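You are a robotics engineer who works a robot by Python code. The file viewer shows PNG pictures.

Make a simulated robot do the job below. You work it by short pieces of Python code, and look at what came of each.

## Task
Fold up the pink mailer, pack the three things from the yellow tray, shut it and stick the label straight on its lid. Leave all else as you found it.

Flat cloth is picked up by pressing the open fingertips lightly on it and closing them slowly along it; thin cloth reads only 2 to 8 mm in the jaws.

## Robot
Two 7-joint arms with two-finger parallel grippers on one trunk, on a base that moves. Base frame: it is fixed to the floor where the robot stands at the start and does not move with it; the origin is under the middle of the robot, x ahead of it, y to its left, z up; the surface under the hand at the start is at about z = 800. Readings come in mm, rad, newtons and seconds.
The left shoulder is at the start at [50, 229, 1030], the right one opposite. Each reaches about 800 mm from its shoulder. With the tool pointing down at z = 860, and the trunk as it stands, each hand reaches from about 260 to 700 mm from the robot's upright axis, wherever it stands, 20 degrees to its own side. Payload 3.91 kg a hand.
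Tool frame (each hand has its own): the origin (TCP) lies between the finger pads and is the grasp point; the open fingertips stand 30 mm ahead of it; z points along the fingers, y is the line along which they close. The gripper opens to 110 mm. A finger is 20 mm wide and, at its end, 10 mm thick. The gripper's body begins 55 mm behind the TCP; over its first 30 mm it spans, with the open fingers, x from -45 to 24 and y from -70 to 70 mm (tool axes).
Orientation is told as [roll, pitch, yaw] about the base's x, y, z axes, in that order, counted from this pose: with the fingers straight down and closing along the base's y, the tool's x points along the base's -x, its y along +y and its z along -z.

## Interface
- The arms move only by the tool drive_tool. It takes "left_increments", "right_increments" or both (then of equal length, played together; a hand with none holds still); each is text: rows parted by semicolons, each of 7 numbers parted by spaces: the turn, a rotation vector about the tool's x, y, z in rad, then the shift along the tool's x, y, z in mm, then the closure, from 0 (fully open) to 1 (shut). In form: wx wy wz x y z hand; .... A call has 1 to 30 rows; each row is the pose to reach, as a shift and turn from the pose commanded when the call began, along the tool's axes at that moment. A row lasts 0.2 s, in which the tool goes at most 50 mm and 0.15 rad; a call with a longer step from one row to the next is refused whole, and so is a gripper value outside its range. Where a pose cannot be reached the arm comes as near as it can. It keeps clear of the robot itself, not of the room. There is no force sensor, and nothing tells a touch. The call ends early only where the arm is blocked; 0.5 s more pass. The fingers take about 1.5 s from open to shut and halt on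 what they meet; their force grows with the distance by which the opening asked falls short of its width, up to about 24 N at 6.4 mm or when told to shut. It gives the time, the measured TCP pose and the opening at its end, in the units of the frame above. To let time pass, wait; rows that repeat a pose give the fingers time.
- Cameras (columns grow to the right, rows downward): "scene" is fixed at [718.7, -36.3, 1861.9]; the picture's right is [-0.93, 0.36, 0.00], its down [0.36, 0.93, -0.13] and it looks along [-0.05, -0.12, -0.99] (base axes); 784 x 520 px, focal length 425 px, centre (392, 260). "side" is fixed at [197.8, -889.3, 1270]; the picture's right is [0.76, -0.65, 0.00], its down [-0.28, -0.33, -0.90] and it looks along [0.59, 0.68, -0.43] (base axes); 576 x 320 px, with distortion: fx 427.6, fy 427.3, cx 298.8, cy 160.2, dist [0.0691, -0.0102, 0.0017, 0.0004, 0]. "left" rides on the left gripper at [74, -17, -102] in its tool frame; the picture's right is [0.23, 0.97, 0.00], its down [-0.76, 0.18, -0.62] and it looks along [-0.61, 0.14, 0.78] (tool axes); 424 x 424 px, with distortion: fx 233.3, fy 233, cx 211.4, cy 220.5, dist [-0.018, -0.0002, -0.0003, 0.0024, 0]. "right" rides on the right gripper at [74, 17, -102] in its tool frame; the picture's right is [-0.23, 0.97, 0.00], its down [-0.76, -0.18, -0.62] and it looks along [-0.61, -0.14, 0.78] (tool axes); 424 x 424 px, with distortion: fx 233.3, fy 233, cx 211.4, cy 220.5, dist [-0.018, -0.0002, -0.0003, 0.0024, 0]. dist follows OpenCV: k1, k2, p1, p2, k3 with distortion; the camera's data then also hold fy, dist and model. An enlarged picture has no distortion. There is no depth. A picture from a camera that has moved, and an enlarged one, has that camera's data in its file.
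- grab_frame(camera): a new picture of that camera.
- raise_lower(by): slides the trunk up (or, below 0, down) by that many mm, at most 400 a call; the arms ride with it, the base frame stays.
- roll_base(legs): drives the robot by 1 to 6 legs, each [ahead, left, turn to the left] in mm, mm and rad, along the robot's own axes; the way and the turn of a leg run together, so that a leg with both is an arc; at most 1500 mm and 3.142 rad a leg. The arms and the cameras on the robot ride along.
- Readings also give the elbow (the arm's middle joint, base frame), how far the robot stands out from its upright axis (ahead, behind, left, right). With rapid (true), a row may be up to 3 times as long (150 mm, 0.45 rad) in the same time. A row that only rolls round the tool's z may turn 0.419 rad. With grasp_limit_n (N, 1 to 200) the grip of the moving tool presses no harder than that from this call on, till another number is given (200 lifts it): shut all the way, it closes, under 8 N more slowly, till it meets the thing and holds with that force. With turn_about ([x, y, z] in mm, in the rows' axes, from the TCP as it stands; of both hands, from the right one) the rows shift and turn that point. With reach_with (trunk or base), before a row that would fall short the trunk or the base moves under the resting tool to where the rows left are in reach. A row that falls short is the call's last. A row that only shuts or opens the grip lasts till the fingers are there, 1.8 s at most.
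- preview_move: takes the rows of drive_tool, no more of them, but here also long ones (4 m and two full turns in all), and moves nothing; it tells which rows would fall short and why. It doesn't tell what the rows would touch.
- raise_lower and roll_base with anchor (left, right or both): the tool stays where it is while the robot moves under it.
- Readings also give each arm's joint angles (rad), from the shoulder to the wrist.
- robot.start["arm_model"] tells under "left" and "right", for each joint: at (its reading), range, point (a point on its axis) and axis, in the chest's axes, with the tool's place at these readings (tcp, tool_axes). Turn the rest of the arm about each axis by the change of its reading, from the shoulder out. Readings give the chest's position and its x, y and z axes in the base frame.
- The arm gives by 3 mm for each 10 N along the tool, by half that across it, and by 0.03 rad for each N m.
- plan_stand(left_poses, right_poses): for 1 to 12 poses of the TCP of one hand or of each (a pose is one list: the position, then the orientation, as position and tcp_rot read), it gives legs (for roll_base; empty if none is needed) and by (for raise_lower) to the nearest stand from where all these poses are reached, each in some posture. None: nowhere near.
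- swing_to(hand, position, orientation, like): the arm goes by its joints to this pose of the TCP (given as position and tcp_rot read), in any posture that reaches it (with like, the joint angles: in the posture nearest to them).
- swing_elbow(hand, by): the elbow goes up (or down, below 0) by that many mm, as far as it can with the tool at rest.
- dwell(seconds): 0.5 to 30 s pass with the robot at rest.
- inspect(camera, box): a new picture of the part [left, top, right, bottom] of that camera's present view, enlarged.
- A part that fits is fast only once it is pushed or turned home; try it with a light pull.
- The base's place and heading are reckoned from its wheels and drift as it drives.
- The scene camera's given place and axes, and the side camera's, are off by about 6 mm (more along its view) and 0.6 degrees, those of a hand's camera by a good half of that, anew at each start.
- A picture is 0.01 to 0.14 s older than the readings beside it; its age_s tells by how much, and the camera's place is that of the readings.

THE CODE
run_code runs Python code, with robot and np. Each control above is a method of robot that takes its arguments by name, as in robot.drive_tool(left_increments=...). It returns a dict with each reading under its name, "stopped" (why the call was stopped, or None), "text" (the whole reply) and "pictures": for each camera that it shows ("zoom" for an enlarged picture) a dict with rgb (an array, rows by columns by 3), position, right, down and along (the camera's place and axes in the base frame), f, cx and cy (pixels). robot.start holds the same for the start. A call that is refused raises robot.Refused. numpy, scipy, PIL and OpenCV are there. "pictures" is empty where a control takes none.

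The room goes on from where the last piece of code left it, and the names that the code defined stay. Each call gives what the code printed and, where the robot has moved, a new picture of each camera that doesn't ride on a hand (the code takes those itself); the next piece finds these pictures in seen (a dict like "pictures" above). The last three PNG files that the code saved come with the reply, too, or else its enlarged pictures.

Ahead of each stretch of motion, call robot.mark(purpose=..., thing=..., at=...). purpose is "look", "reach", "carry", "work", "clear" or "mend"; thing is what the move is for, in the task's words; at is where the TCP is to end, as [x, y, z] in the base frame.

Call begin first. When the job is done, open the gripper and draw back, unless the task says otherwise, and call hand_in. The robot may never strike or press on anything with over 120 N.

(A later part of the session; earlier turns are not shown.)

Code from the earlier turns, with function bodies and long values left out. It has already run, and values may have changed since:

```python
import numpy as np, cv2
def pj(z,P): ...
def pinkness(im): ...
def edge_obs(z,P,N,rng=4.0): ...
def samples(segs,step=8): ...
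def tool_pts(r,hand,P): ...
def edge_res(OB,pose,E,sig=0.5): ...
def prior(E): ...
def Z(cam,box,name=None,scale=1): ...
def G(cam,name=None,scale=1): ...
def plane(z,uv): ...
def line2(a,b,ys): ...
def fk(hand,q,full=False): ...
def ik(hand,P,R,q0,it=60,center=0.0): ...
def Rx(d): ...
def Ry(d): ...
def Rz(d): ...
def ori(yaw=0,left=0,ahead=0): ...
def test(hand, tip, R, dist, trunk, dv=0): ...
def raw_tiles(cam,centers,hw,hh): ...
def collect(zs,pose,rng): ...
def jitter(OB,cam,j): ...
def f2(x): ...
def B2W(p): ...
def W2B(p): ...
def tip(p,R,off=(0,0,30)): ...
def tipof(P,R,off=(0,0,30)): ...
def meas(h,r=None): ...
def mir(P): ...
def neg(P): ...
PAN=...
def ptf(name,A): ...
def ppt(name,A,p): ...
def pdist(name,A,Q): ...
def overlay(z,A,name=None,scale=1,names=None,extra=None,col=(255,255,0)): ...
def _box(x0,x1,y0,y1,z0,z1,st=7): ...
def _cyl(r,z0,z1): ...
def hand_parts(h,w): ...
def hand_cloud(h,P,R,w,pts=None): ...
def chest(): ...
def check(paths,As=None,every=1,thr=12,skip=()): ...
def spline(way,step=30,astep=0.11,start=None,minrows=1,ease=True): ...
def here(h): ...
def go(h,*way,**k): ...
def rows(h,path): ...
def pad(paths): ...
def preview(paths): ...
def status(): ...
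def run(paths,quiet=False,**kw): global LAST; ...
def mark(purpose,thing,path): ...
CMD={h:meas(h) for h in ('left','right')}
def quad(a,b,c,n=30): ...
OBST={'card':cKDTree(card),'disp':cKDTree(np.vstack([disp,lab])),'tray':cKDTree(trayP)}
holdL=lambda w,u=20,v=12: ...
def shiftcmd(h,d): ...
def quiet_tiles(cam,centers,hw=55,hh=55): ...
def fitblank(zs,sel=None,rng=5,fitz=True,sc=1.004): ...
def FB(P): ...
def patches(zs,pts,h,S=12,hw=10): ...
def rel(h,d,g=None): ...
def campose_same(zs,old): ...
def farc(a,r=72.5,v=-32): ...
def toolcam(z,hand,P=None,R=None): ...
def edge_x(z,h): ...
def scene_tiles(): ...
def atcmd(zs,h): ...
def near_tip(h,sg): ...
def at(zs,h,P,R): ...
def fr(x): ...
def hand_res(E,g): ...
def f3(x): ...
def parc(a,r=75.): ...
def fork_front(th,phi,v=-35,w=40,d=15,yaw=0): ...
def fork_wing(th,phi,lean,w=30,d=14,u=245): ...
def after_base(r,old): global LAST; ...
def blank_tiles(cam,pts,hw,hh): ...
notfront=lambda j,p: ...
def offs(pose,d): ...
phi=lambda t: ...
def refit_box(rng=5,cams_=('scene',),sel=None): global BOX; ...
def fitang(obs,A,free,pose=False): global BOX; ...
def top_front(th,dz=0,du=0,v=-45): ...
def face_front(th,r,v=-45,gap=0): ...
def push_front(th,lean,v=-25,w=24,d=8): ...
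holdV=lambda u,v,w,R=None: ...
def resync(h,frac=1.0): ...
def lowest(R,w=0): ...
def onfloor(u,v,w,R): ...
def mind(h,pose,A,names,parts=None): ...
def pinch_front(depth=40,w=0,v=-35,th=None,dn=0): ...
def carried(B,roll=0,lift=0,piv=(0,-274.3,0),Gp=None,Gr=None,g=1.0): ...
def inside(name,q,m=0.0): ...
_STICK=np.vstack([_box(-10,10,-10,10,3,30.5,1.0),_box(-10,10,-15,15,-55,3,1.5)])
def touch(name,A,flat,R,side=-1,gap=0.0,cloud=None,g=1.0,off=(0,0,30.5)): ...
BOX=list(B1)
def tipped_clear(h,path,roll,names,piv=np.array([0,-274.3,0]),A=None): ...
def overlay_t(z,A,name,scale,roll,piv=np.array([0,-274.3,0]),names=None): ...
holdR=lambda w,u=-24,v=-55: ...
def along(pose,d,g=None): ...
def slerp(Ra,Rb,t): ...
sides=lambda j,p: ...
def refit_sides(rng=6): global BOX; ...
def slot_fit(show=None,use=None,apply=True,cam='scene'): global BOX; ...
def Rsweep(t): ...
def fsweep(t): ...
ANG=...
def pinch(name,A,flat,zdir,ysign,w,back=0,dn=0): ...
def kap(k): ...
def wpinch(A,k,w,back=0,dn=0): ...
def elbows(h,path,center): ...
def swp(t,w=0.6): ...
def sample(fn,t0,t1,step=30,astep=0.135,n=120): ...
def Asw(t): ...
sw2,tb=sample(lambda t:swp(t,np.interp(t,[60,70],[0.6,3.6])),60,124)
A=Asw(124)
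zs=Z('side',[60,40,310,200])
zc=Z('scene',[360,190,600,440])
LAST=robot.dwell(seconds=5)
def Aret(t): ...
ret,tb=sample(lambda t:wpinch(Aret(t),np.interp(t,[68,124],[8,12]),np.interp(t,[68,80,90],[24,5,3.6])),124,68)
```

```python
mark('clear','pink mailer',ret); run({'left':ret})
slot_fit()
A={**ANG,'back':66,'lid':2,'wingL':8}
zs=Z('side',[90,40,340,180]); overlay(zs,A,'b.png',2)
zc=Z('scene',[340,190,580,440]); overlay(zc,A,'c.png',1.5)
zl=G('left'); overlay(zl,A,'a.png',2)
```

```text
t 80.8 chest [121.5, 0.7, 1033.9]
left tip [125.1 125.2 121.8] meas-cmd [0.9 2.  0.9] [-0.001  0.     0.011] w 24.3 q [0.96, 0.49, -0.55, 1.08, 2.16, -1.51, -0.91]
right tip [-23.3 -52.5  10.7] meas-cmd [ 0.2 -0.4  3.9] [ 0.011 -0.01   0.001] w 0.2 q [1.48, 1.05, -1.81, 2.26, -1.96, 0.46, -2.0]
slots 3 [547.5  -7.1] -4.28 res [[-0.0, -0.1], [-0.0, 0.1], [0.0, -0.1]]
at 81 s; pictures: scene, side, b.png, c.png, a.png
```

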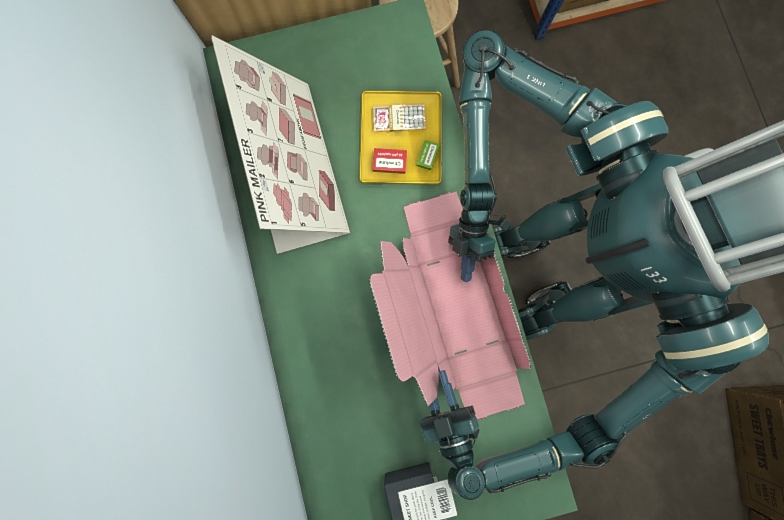

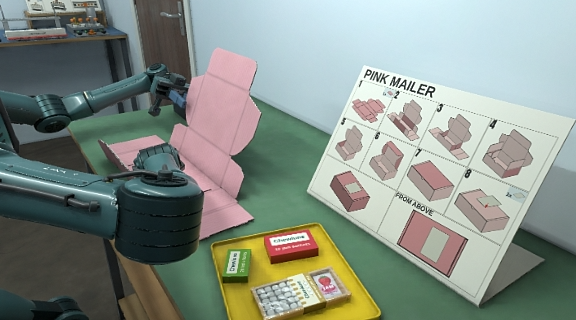

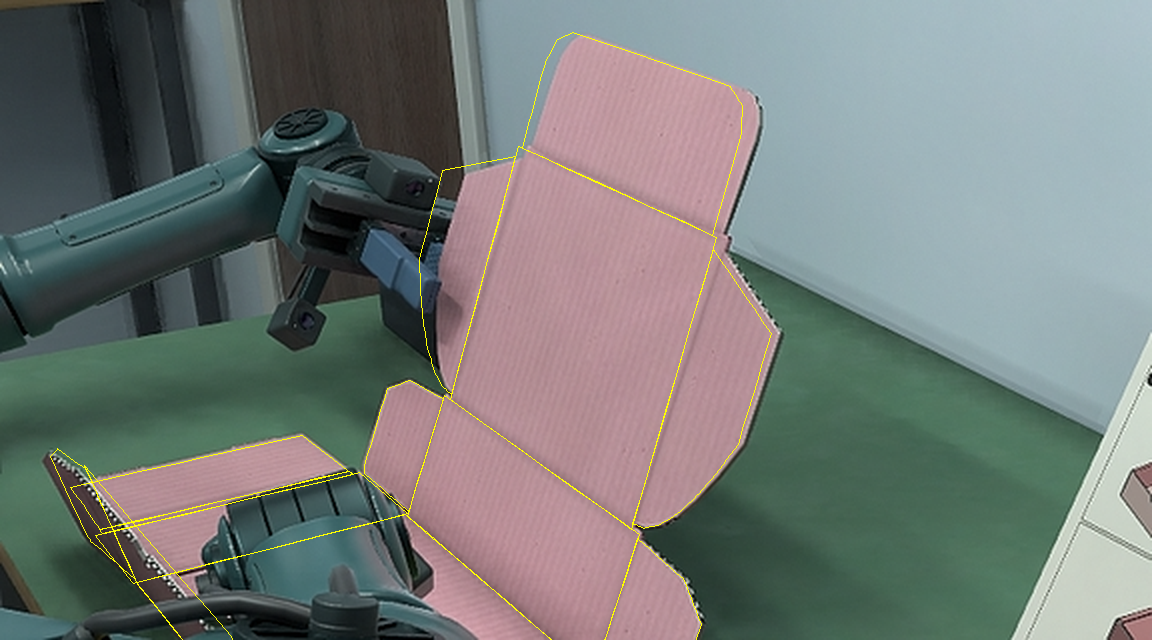

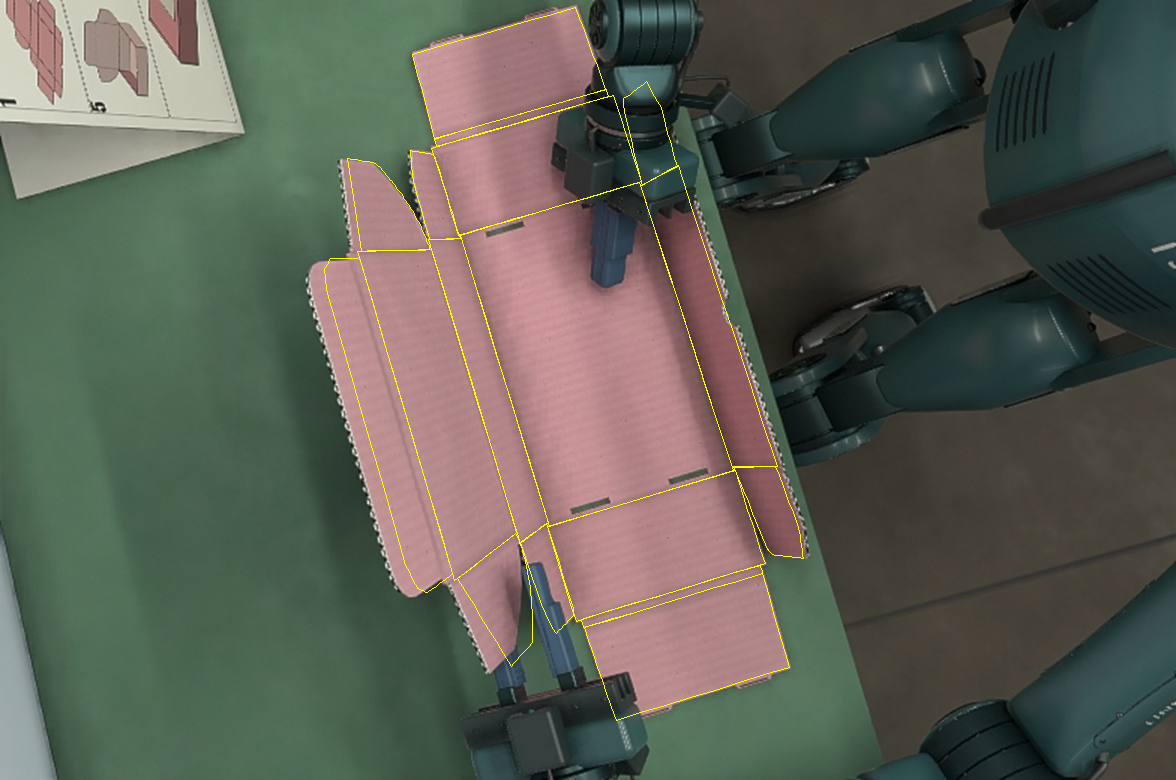

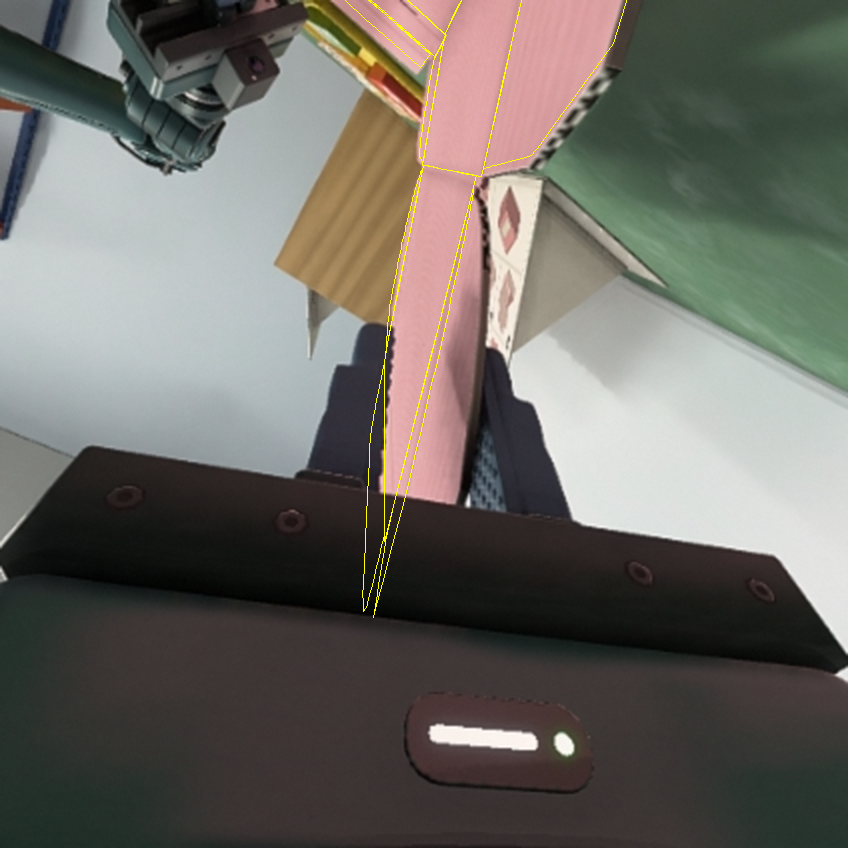

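```python
print(ANG)
zs=G('scene','a.png',2)
zd=G('side','b.png',2)
```

```text
{'front': np.float64(78.64848813834256), 'efR': -4.8, 'efL': -4.8, 'back': np.float64(5.9137447854283405), 'wingL': np.float64(26.897880943473353), 'lid': np.float64(-2.20570689957697)}
at 81 s; pictures: a.png, b.png
```

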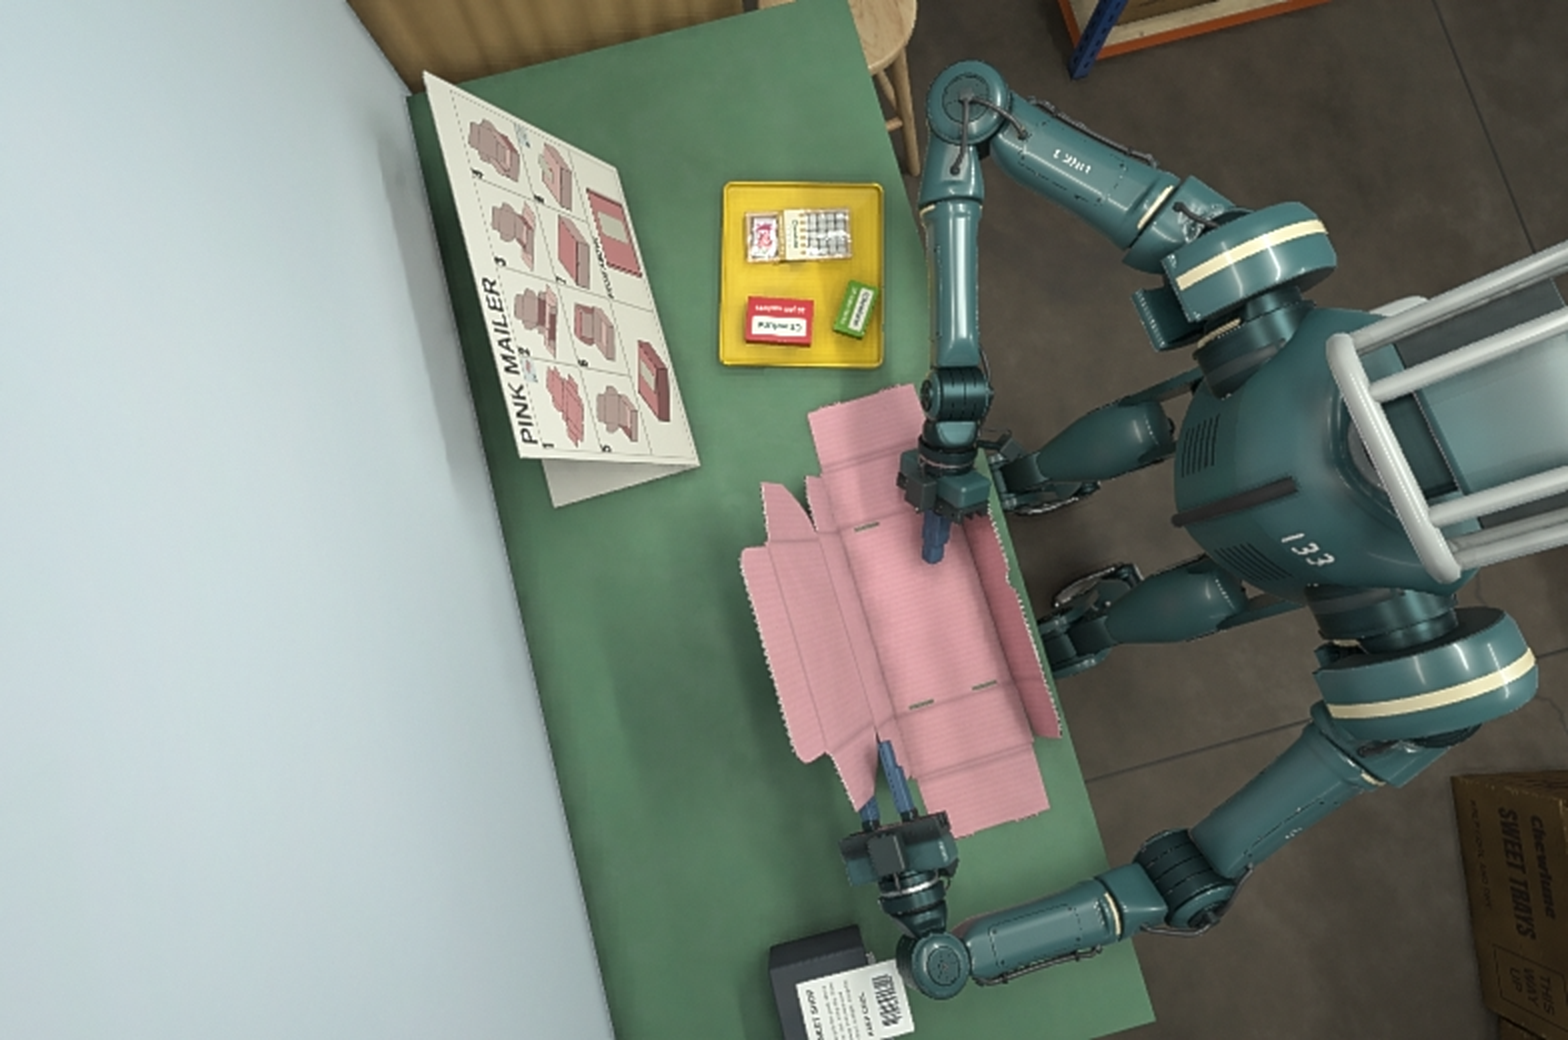

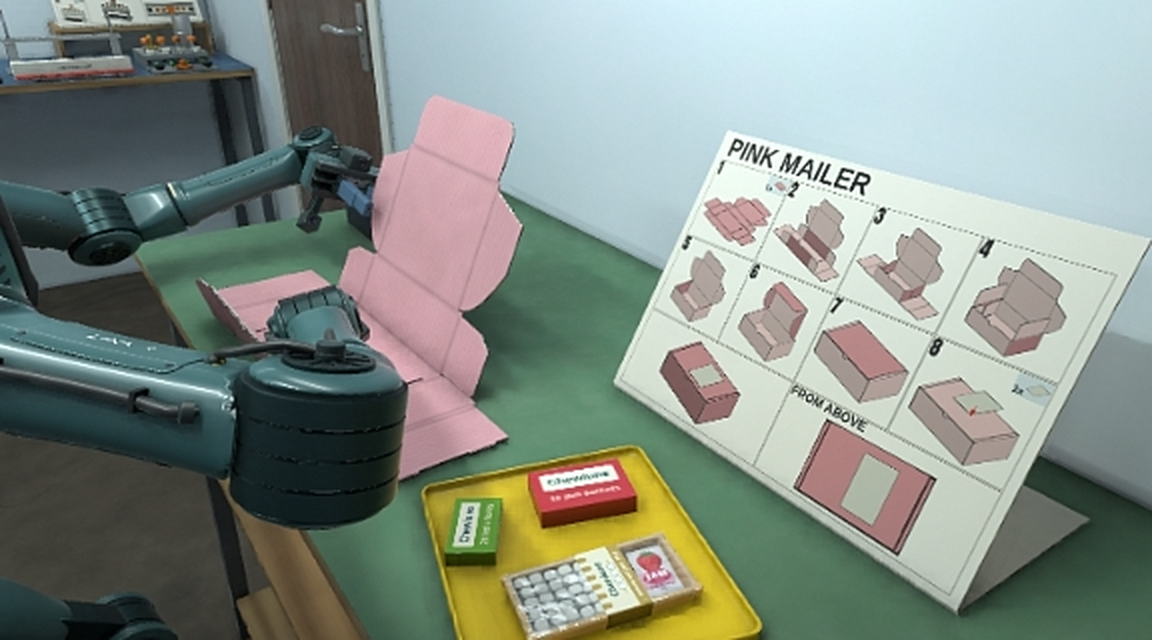

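```python
for k,v in PAN.items(): print(k, [np.round(x,1).tolist() if hasattr(x,'__len__') and not isinstance(x,str) else x for x in v] if isinstance(v,(list,tuple)) else v)
hp=hand_parts('left',20)
for k,(p,r) in hp.items(): print(k,p.shape,p.min(0).round(1),p.max(0).round(1),np.unique(np.round(r,1)))
ANG={'front':77.5,'efR':-4.8,'efL':-4.8,'back':64,'lid':-1,'wingL':0}
zc=Z('scene',[350,170,560,440]); overlay(zc,ANG,'a.png',1.5)
zs=Z('side',[70,30,300,260]); overlay(zs,ANG,'b.png',1.5)
print(zc['rgb'].shape, zs['rgb'].shape)
status()
```

```text
floor [None, None, None, [[-76, -120], [76, -120], [76, 120], [-76, 120]]]
front ['floor', [-76, 0], [0, 1, 0], [[-76.0, -117.0], [-150.7, -117.0], [-150.7, 117.0], [-76.0, 117.0]]]
back ['floor', [76, 0], [0, -1, 0], [[76.0, -117.0], [150.6, -117.0], [150.6, 117.0], [76.0, 117.0]]]
lid ['back', [150.6, 0.0], [0, -1, 0], [[150.6, -108.8], [299.0, -108.8], [299.0, 108.8], [150.6, 108.8]]]
tuck ['lid', [299, 0], [0, -1, 0], [[299.0, -104.3], [347.0, -104.3], [361.0, -98.0], [367.6, -83.0], [367.6, 83.0], [361.0, 98.0], [347.0, 104.3], [299.0, 104.3]]]
wingL ['lid', [0.0, 108.8], [1, 0, 0], [[153.5, 108.8], [155.0, 119.5], [160.3, 130.3], [169.3, 141.8], [182.0, 153.0], [195.0, 162.3], [216.0, 174.3], [269.3, 174.3], [293.0, 108.8]]]
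ebL ['back', [0.0, 116.8], [1, 0, 0], [[79.0, 116.8], [79.0, 184.7], [83.5, 188.8], [132.5, 188.8], [145.5, 163.8], [148.5, 116.8]]]
efL ['front', [0.0, 116.8], [1, 0, 0], [[-79.0, 116.8], [-79.0, 184.7], [-83.5, 188.8], [-132.5, 188.8], [-145.5, 163.8], [-148.5, 116.8]]]
outL ['floor', [0, 120], [1, 0, 0], [[-77.5, 120.0], [77.5, 120.0], [77.5, 194.8], [-77.5, 194.8]]]
topL ['outL', [0.0, 194.8], [1, 0, 0], [[-73.3, 194.8], [73.3, 194.8], [73.3, 201.3], [-73.3, 201.3]]]
inL ['topL', [0.0, 201.3], [1, 0, 0], [[-73.0, 201.3], [73.0, 201.3], [70.3, 274.3], [-70.3, 274.3]]]
wingR ['lid', [0.0, -108.8], [-1, 0, 0], [[153.5, -108.8], [155.0, -119.5], [160.3, -130.3], [169.3, -141.8], [182.0, -153.0], [195.0, -162.3], [216.0, -174.3], [269.3, -174.3], [293.0, -108.8]]]
ebR ['back', [0.0, -116.8], [-1, 0, 0], [[79.0, -116.8], [79.0, -184.7], [83.5, -188.8], [132.5, -188.8], [145.5, -163.8], [148.5, -116.8]]]
efR ['front', [0.0, -116.8], [-1, 0, 0], [[-79.0, -116.8], [-79.0, -184.7], [-83.5, -188.8], [-132.5, -188.8], [-145.5, -163.8], [-148.5, -116.8]]]
outR ['floor', [0, -120], [-1, 0, 0], [[-77.5, -120.0], [77.5, -120.0], [77.5, -194.8], [-77.5, -194.8]]]
topR ['outR', [0.0, -194.8], [-1, 0, 0], [[-73.3, -194.8], [73.3, -194.8], [73.3, -201.3], [-73.3, -201.3]]]
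inR ['topR', [0.0, -201.3], [-1, 0, 0], [[-73.0, -201.3], [73.0, -201.3], [70.3, -274.3], [-70.3, -274.3]]]
fing (1768, 3) [-10. -25. -55.] [10. 25. 30.] [0]
body (1320, 3) [ -45.  -62. -150.] [ 44.  62. -42.] [0]
cam (6, 3) [  35.  -18. -128.] [  80.   -8. -110.] [10 12 20]
wrist (1, 3) [   0.    0. -190.] [   0.    0. -190.] [58]
(520, 784, 3) (320, 576, 3)
left tip [124.8 125.4 121.8] meas-cmd [0.9 2.  0.9] [-0.001  0.     0.011] w 24.3 q [0.96, 0.49, -0.55, 1.08, 2.16, -1.51, -0.91]
right tip [-23.5 -52.4  10.7] meas-cmd [ 0.2 -0.4  3.9] [ 0.011 -0.01   0.001] w 0.2 q [1.48, 1.05, -1.81, 2.26, -1.96, 0.46, -2.0]
at 81 s; pictures: a.png, b.png
```

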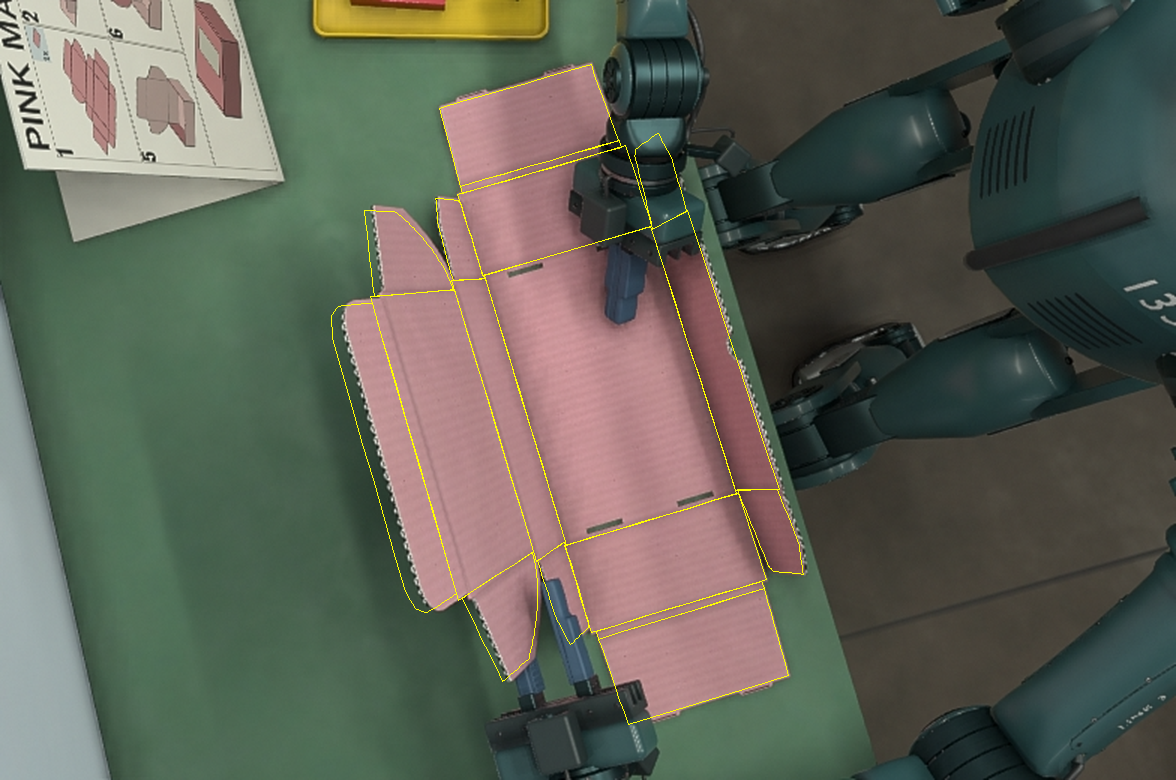

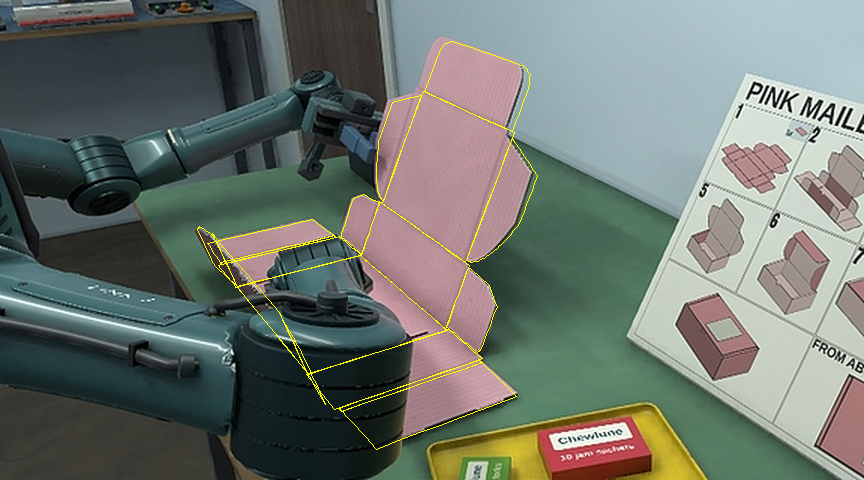

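```python
ANG={'front':77.5,'efR':-4.8,'efL':-4.8,'back':65,'lid':0,'wingL':0}
for h in ('left','right'):
    P,R=CMD[h]; print(h,W2B(P).round(1)); print((Rz(-BOX[2])@R).round(2))
print(ori(0,45,26).round(2)); print(ori(90,45,26).round(2)); print(ori(-90,80,26).round(2))
p,r=hand_parts('left',0)['body']
for zv in np.unique(p[:,2].round(0)):
    m=np.abs(p[:,2]-zv)<.6; print(zv,p[m].min(0).round(0),p[m].max(0).round(0))
print(hand_parts('left',0)['cam'])
print(chest())
print({k:(type(v),getattr(v,'n',None)) for k,v in OBST.items()})
zl=G('left','a.png',2); zr=G('right','b.png',2)
print(_STICK.min(0),_STICK.max(0),_STICK.shape)
```

```text
left [124.2 153.  125.1]
[[-0.38  0.93 -0.02]
 [ 0.14  0.04 -0.99]
 [-0.92 -0.37 -0.14]]
right [-31.3 -74.4  25.2]
[[-0.9  -0.37  0.25]
 [-0.07  0.67  0.74]
 [-0.44  0.65 -0.62]]
[[-0.9  -0.31 -0.31]
 [ 0.    0.71 -0.71]
 [ 0.44 -0.64 -0.64]]
[[ 0.31 -0.9  -0.31]
 [-0.71  0.   -0.71]
 [ 0.64  0.44 -0.64]]
[[-0.43  0.9  -0.08]
 [ 0.17  0.   -0.98]
 [-0.89 -0.44 -0.16]]
-150.0 [ -44.  -44. -150.] [  44.   44. -150.]
-142.0 [ -44.  -44. -142.] [  44.   44. -142.]
-135.0 [ -44.  -44. -135.] [  44.   44. -135.]
-127.0 [ -44.  -44. -127.] [  44.   44. -127.]
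-120.0 [ -44.  -44. -120.] [  44.   44. -120.]
-112.0 [ -44.  -62. -112.] [  44.   62. -112.]
-106.0 [ -24.  -62. -106.] [  24.   62. -106.]
-105.0 [ -45.  -22. -105.] [ -24.   22. -105.]
-99.0 [-45. -62. -99.] [ 24.  62. -99.]
-93.0 [-45. -62. -93.] [ 24.  62. -93.]
-87.0 [-45. -62. -87.] [ 24.  62. -87.]
-80.0 [-45. -62. -80.] [ 24.  62. -80.]
-74.0 [-45. -62. -74.] [ 24.  62. -74.]
-70.0 [-14. -18. -70.] [ 14.  18. -70.]
-68.0 [-45. -62. -68.] [ 24.  62. -68.]
-64.0 [-14. -18. -64.] [ 14.  18. -64.]
-62.0 [-45. -22. -62.] [-24.  22. -62.]
-61.0 [-24. -62. -61.] [ 24.  62. -61.]
-59.0 [-14. -18. -59.] [ 14.  18. -59.]
-55.0 [-24. -62. -55.] [ 24.  62. -55.]
-53.0 [-14. -18. -53.] [ 14.  18. -53.]
-48.0 [-14. -18. -48.] [ 14.  18. -48.]
-42.0 [-14. -18. -42.] [ 14.  18. -42.]
(array([[  80. ,  -18. , -110. ],
       [  71. ,  -16. , -113.6],
       [  62. ,  -14. , -117.2],
       [  53. ,  -12. , -120.8],
       [  44. ,  -10. , -124.4],
       [  35. ,   -8. , -128. ]]), array([20, 12, 10, 10, 10, 10]))
(array([ 121.5,    0.7, 1033.9]), array([[ 1.   ,  0.   , -0.001],
       [-0.   ,  1.   ,  0.   ],
       [ 0.001,  0.   ,  1.   ]]))
{'card': (<class 'scipy.spatial._ckdtree.cKDTree'>, 4500), 'disp': (<class 'scipy.spatial._ckdtree.cKDTree'>, 2176), 'tray': (<class 'scipy.spatial._ckdtree.cKDTree'>, 900)}
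[-10. -15. -55.] [10.  15.  30.5] (6556, 3)
at 81 s; pictures: a.png, b.png
```

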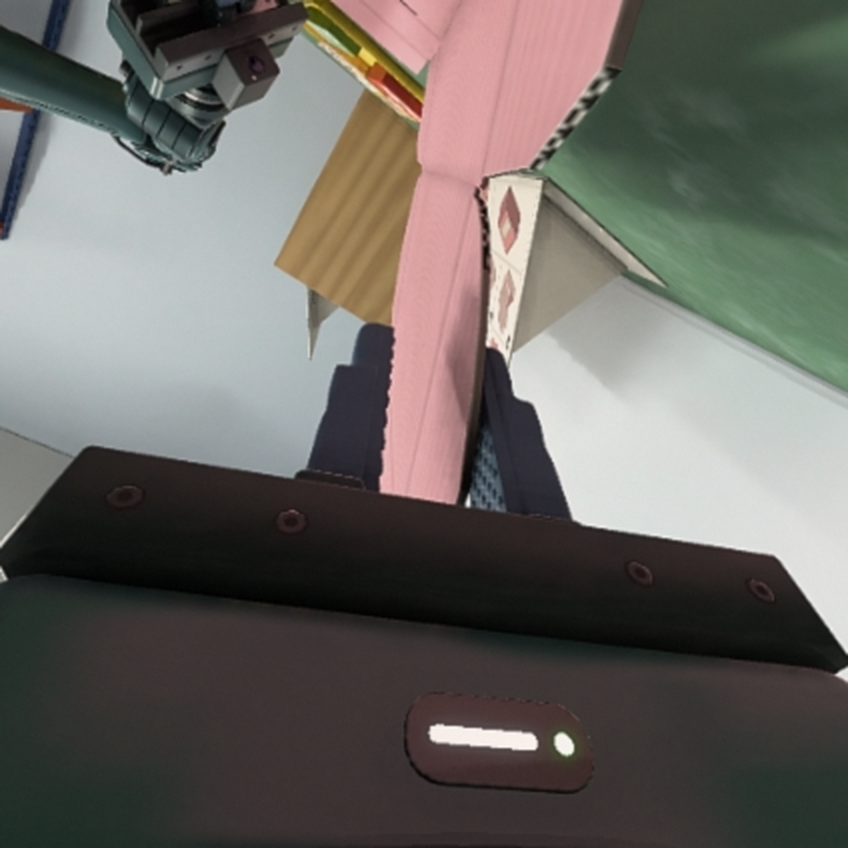

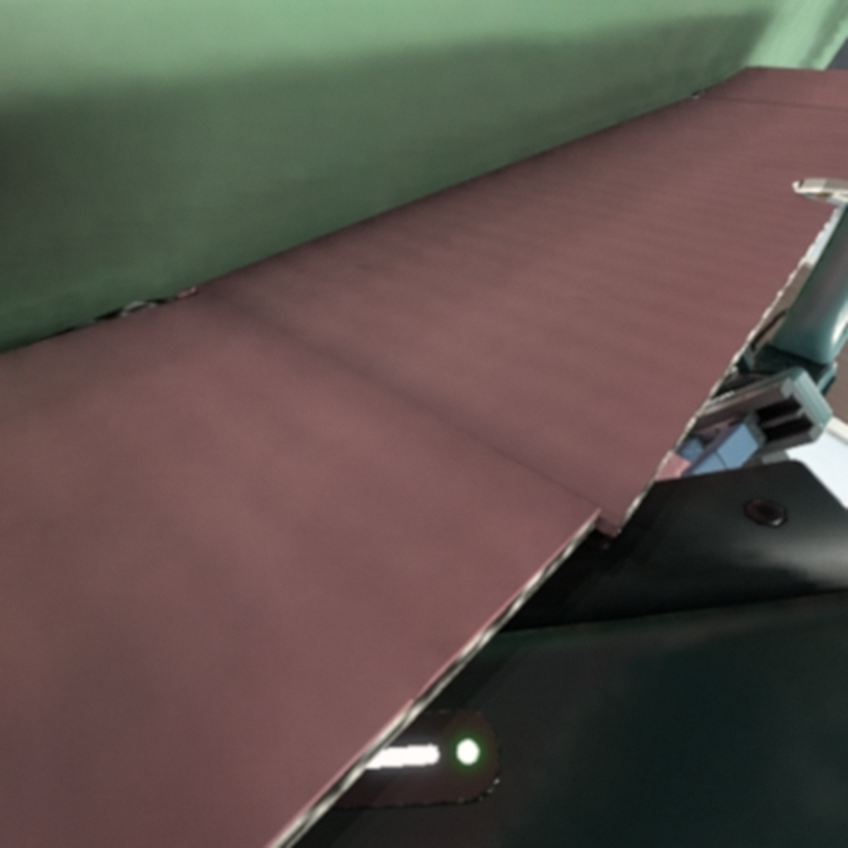

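```python
def wallpt(A,fu,v,n,name='back'):
    Rp,t=ptf(name,A); return Rp@np.array([fu,v,n])+t
def earsweep(ear,A0,oris,aa,bb,phis,held=False):
    wall='back' if ear[1]=='b' else 'front'; su=1 if wall=='back' else -1; sv=1 if ear[2]=='L' else -1
    def state(phi):
        a=np.interp(phi,phis,aa); b=np.interp(phi,phis,bb); A=dict(A0); A[ear]=phi
        if not held: A[wall]=A0[wall]+0.0024*(0.44*max(phi,0)+4.5)/a*b*np.cos(np.radians(phi))/0.008
        return A,a,b
    def fn(phi):
        A,a,b=state(phi); R=ori(*[np.interp(phi,phis,[o[i] for o in oris]) for i in range(3)])
        return touch(ear,A,(su*(76+b),sv*(116.8+a)),R)
    return fn,(lambda phi:state(phi)[0])
def tips(path): print([W2B(P+R@[0,0,30]).round().astype(int).tolist() for P,R,g in path])
phis=[0,45,90,130,163]
fnB,stB=earsweep('ebL',ANG,[(-68,56,12),(-58,52,6),(-48,47,0),(-40,43,-5),(-32,40,-8)],[50,50,50,50,50],[42,36,30,28,27],phis)
sw,ts=sample(fnB,0,163,step=22)
w1=(*tip(wallpt(ANG,190,170,-1),ori(-88,76,25)),0.78)
w2=(*tip(wallpt(ANG,160,178,-26),ori(-78,66,19)),1.0)
w3=offs(fnB(0),[7,4,2])
pre=go('left',w1,w2,w3,step=26)
pathB=pre+sw
AsB=[ANG]*len(pre)+[stB(t) for t in ts]
print(len(pre),len(sw)); tips(pathB)
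check({'left':pre},AsB[:len(pre)],thr=15)
check({'left':pathB},AsB,thr=15)
elbows('left',pathB,0)
```

```text
7 8
[[123, 145, 117], [124, 164, 110], [127, 172, 97], [134, 177, 77], [134, 178, 59], [128, 175, 45], [118, 171, 34], [92, 169, 38], [74, 165, 43], [58, 156, 46], [47, 141, 49], [43, 122, 50], [48, 102, 50], [58, 85, 46], [72, 73, 38]]
reach {'left': (np.float64(0.24), 'j6', 3)}
close: {'left fing wingL': (3.5, 0), 'left fing ebL': (6.3, 6), 'left body disp': (13.5, 4), 'right fing table': (-4.4, 0), 'right fing floor': (-1.1, 0), 'right body table': (8.9, 0), 'right body front': (8.8, 0), 'right body efR': (2.0, 6), 'right body outR': (6.6, 0), 'right cam efR': (13.1, 0)}
reach {'left': (np.float64(0.24), 'j6', 3)}
close: {'left fing back': (13.2, 14), 'left fing wingL': (3.5, 0), 'left fing ebL': (0.0, 7), 'left body disp': (13.5, 4), 'right fing table': (-4.4, 0), 'right fing floor': (-1.1, 0), 'right body table': (8.9, 0), 'right body front': (8.8, 0), 'right body efR': (2.0, 14), 'right body outR': (6.6, 0), 'right cam efR': (13.1, 0)}
0 [[413, 371, 899], [428, 365, 922], [437, 356, 935], [421, 376, 921], [385, 418, 909], [370, 435, 911], [382, 424, 914], [403, 400, 915]] [ 1.05  0.63 -0.92  1.66  1.59 -1.33  0.16]
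at 81 s; pictures: none, as the robot has not moved
```

```python
fnB,stB=earsweep('ebL',ANG,[(-68,52,6),(-58,49,2),(-48,46,-2),(-40,43,-5),(-32,40,-8)],[50,50,50,50,50],[42,36,30,28,27],phis)
sw,ts=sample(fnB,0,163,step=22)
w1=(*tip(wallpt(ANG,192,172,-1),ori(-88,73,24)),0.78)
w2=(*tip(wallpt(ANG,160,180,-28),ori(-77,59,12)),1.0)
w3=offs(fnB(0),[7,4,2])
pre=go('left',w1,w2,w3,step=26)
# let the ear spring back behind the stick, out past its tip
out=spline([sw[-1],(*tip((34,104,46),ori(-24,40,-8)),1.0),(*tip((-8,160,44),ori(-12,40,-8)),1.0)],step=32)
pathB=pre+sw+out
AsB=[ANG]*len(pre)+[stB(t) for t in ts]+[dict(ANG,ebL=a) for a in np.linspace(135,87,len(out))]
print(len(pre),len(sw),len(out)); tips(pathB)
check({'left':pre},AsB[:len(pre)],thr=25,skip=('right',))
check({'left':pathB},AsB,thr=25)
elbows('left',pathB,0)
print(preview({'left':pathB}))
```

```text
7 8 5
[[124, 146, 117], [125, 167, 110], [128, 174, 100], [134, 178, 84], [137, 180, 67], [131, 177, 49], [120, 171, 33], [93, 169, 38], [75, 166, 42], [58, 157, 46], [47, 141, 49], [43, 122, 50], [48, 103, 50], [58, 85, 46], [72, 73, 38], [55, 85, 43], [36, 101, 46], [18, 122, 46], [3, 142, 45], [-8, 160, 44]]
reach {'left': (np.float64(0.25), 'j6', 2)}
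close: {'left fing table': (22.3, 6), 'left fing wingL': (4.2, 0), 'left fing ebL': (5.9, 6), 'left body disp': (24.4, 5)}
reach {'left': (np.float64(0.25), 'j6', 2)}
close: {'left fing table': (22.3, 6), 'left fing back': (13.2, 14), 'left fing wingL': (4.2, 0), 'left fing ebL': (-1.1, 15), 'left body wingL': (18.8, 14), 'left body disp': (24.4, 5), 'right fing table': (-4.4, 0), 'right fing floor': (-1.1, 0), 'right body table': (8.9, 0), 'right body front': (8.8, 0), 'right body efR': (2.0, 19), 'right body outR': (6.6, 0), 'right cam efR': (13.1, 0)}
0 [[415, 370, 903], [431, 365, 931], [437, 362, 941], [416, 385, 922], [382, 423, 912], [367, 438, 913], [381, 425, 914], [403, 399, 915], [375, 434, 918], [335, 471, 927]] [ 0.88  1.01 -0.79  1.96  1.76 -1.3   0.44]
every row is in reach
None
at 81 s; pictures: scene, side
```

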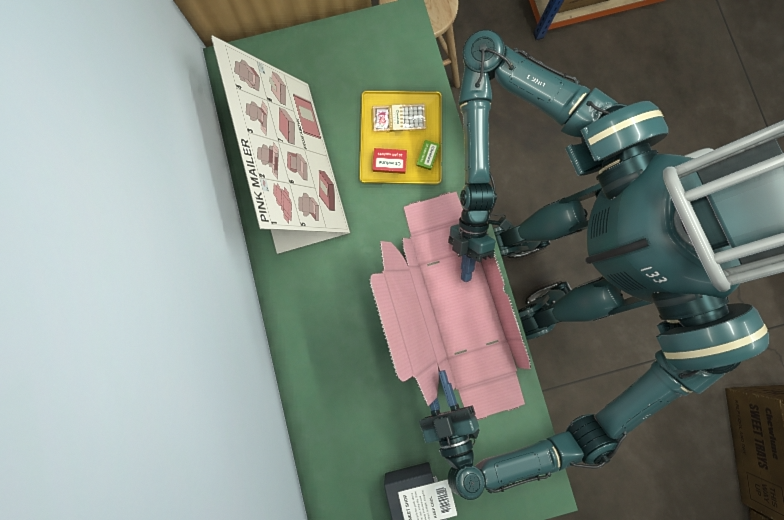

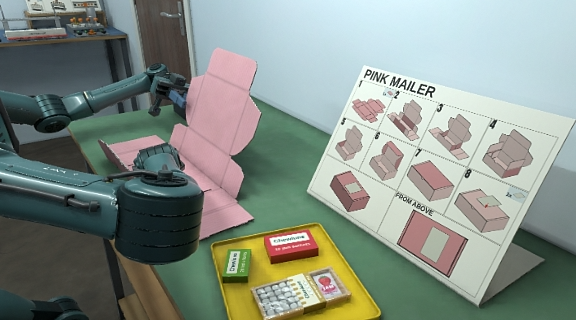

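```python
mark('reach','left back ear of the pink mailer',pre)
run({'left':pre})
zc=Z('scene',[380,280,540,440]); overlay(zc,ANG,'a.png',1.5)
zs=Z('side',[70,30,300,260]); overlay(zs,ANG,'b.png',1.5)
zl=G('left'); overlay(zl,ANG,'c.png',2,names=['ebL','back','outL','floor'])
```

```text
t 83.1 chest [121.9, -0.1, 1032.4]
left tip [121.2 172.8  33.9] meas-cmd [1.1 1.7 0.8] [-0.002  0.003  0.007] w 0.0 q [1.1, 0.58, -0.81, 1.04, 1.89, -1.6, -0.84]
right tip [-23.4 -52.4  10.7] meas-cmd [ 0.2 -0.4  3.9] [ 0.011 -0.012  0.001] w 0.2 q [1.48, 1.05, -1.81, 2.27, -1.95, 0.46, -2.0]
at 83 s; pictures: scene, side, a.png, b.png, c.png
```

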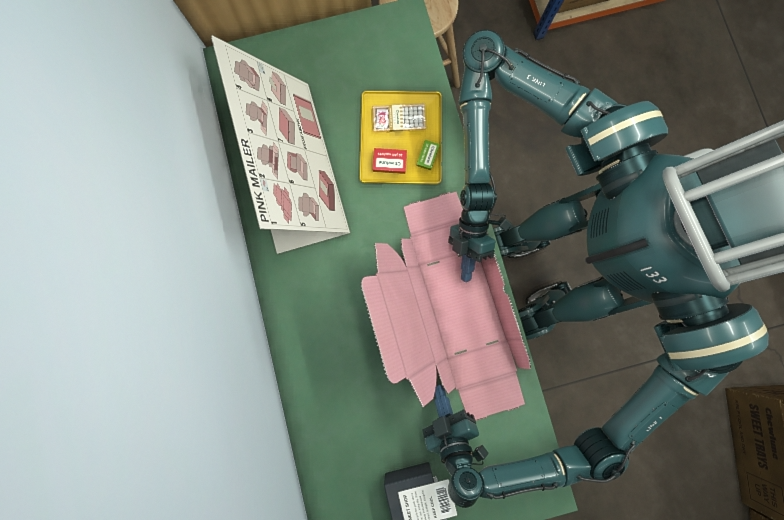

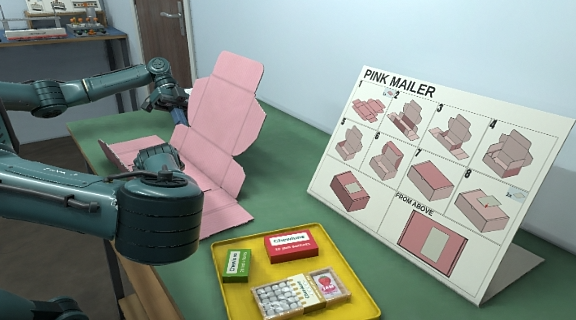

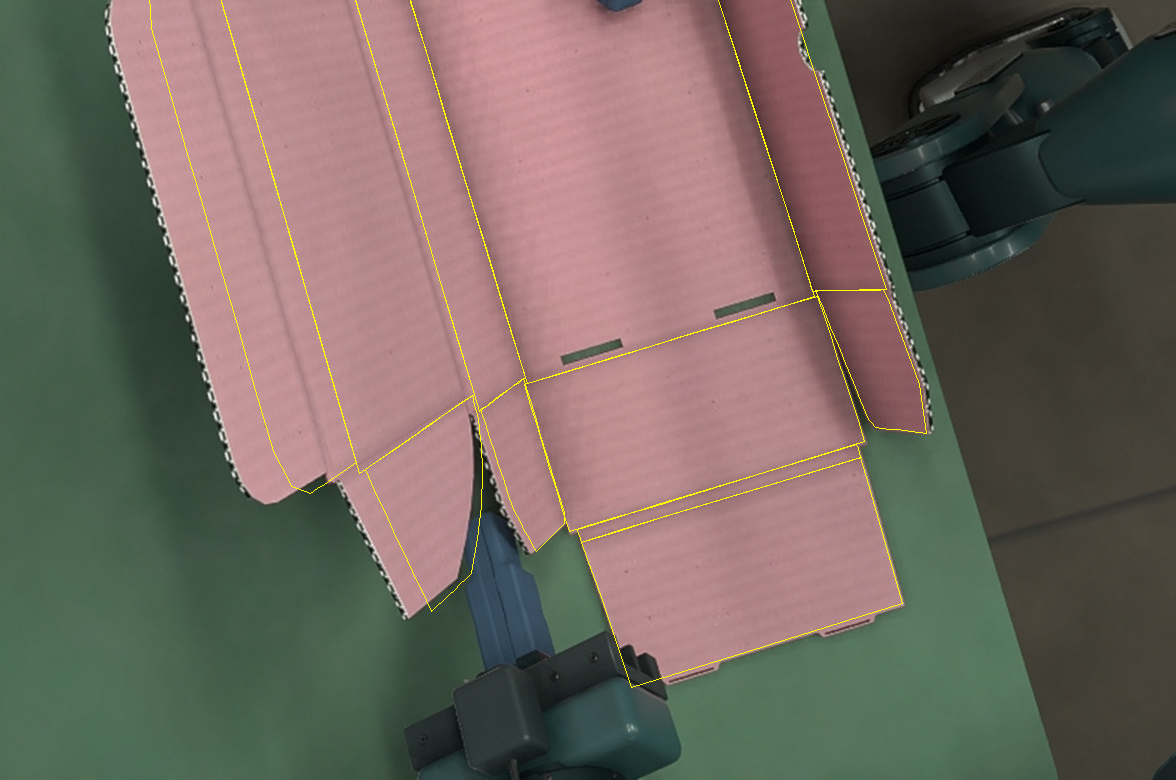

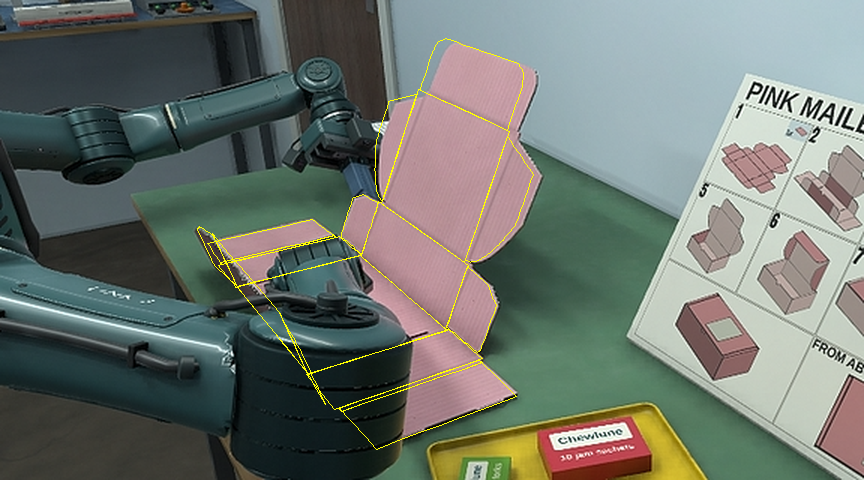

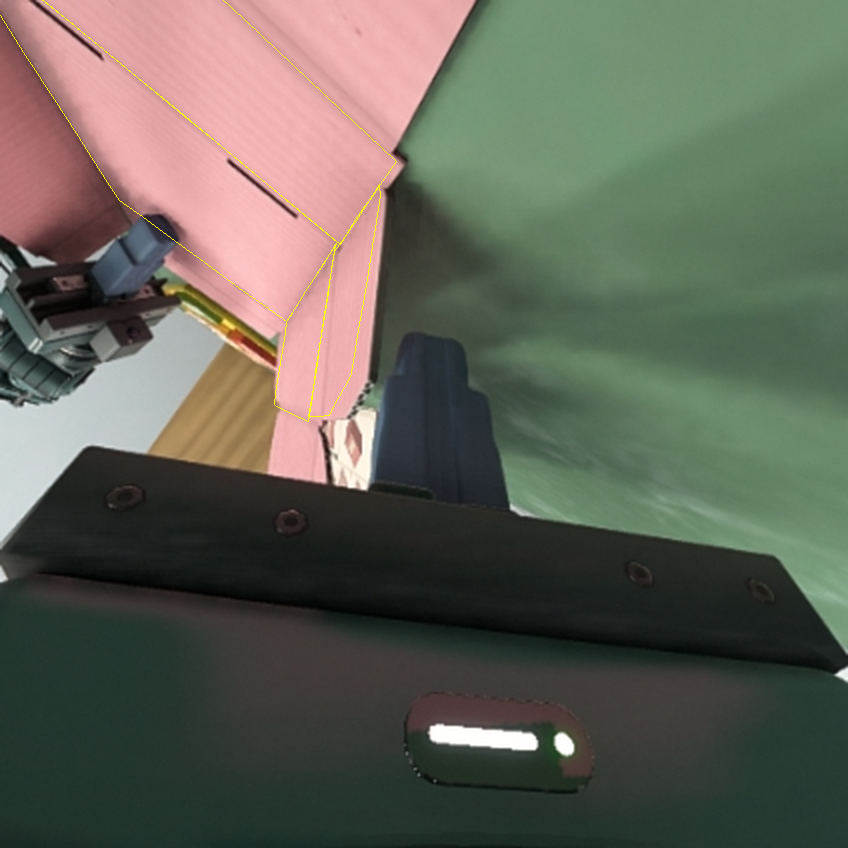

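```python
print({k:v for k,v in LAST.items() if 'elbow' in k})
ANG['back']=62; ANG['lid']=-1
fnB,stB=earsweep('ebL',ANG,[(-68,52,6),(-58,49,2),(-48,46,-2),(-40,43,-5),(-32,40,-8)],[50,50,50,50,50],[42,36,30,28,28],phis)
sw,ts=sample(fnB,0,163,step=22)
out=spline([sw[-1],(*tip((36,104,47),ori(-24,40,-8)),1.0),(*tip((-8,160,44),ori(-12,40,-8)),1.0)],step=32)
pathB=[fnB(3)]+sw+[sw[-1]]
check({'left':pathB+out},[stB(3)]+[stB(t) for t in ts]+[stB(163)]+[dict(ANG,ebL=a) for a in np.linspace(135,87,len(out))],thr=20,skip=('right',))
mark('work','left back ear of the pink mailer',pathB)
run({'left':pathB})
zc=Z('scene',[380,280,540,440]); overlay(zc,stB(163),'a.png',1.5)
zs=Z('side',[70,30,300,260]); overlay(zs,stB(163),'b.png',1.5)
zl=G('left'); overlay(zl,stB(163),'c.png',2,names=['ebL','back','outL','floor'])
```

```text
{'left_elbow': [417.5, 387.7, 920.3], 'right_elbow': [342.6, -489.5, 1016.4]}
reach {'left': (np.float64(0.42), 'j6', 0)}
close: {'left fing table': (19.6, 0), 'left fing back': (13.3, 9), 'left fing ebL': (-1.1, 10)}
t 85.3 chest [120.3, 0.0, 1033.8]
left tip [76.7 73.7 41. ] meas-cmd [1.6 1.3 2. ] [-0.004 -0.     0.002] w 0.0 q [1.07, 0.63, -0.93, 1.64, 1.6, -1.32, 0.15]
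right tip [-23.6 -52.3  10.7] meas-cmd [ 0.1 -0.4  3.9] [ 0.011 -0.01   0.001] w 0.2 q [1.48, 1.05, -1.81, 2.26, -1.96, 0.46, -2.0]
at 85 s; pictures: scene, side, a.png, b.png, c.png
```

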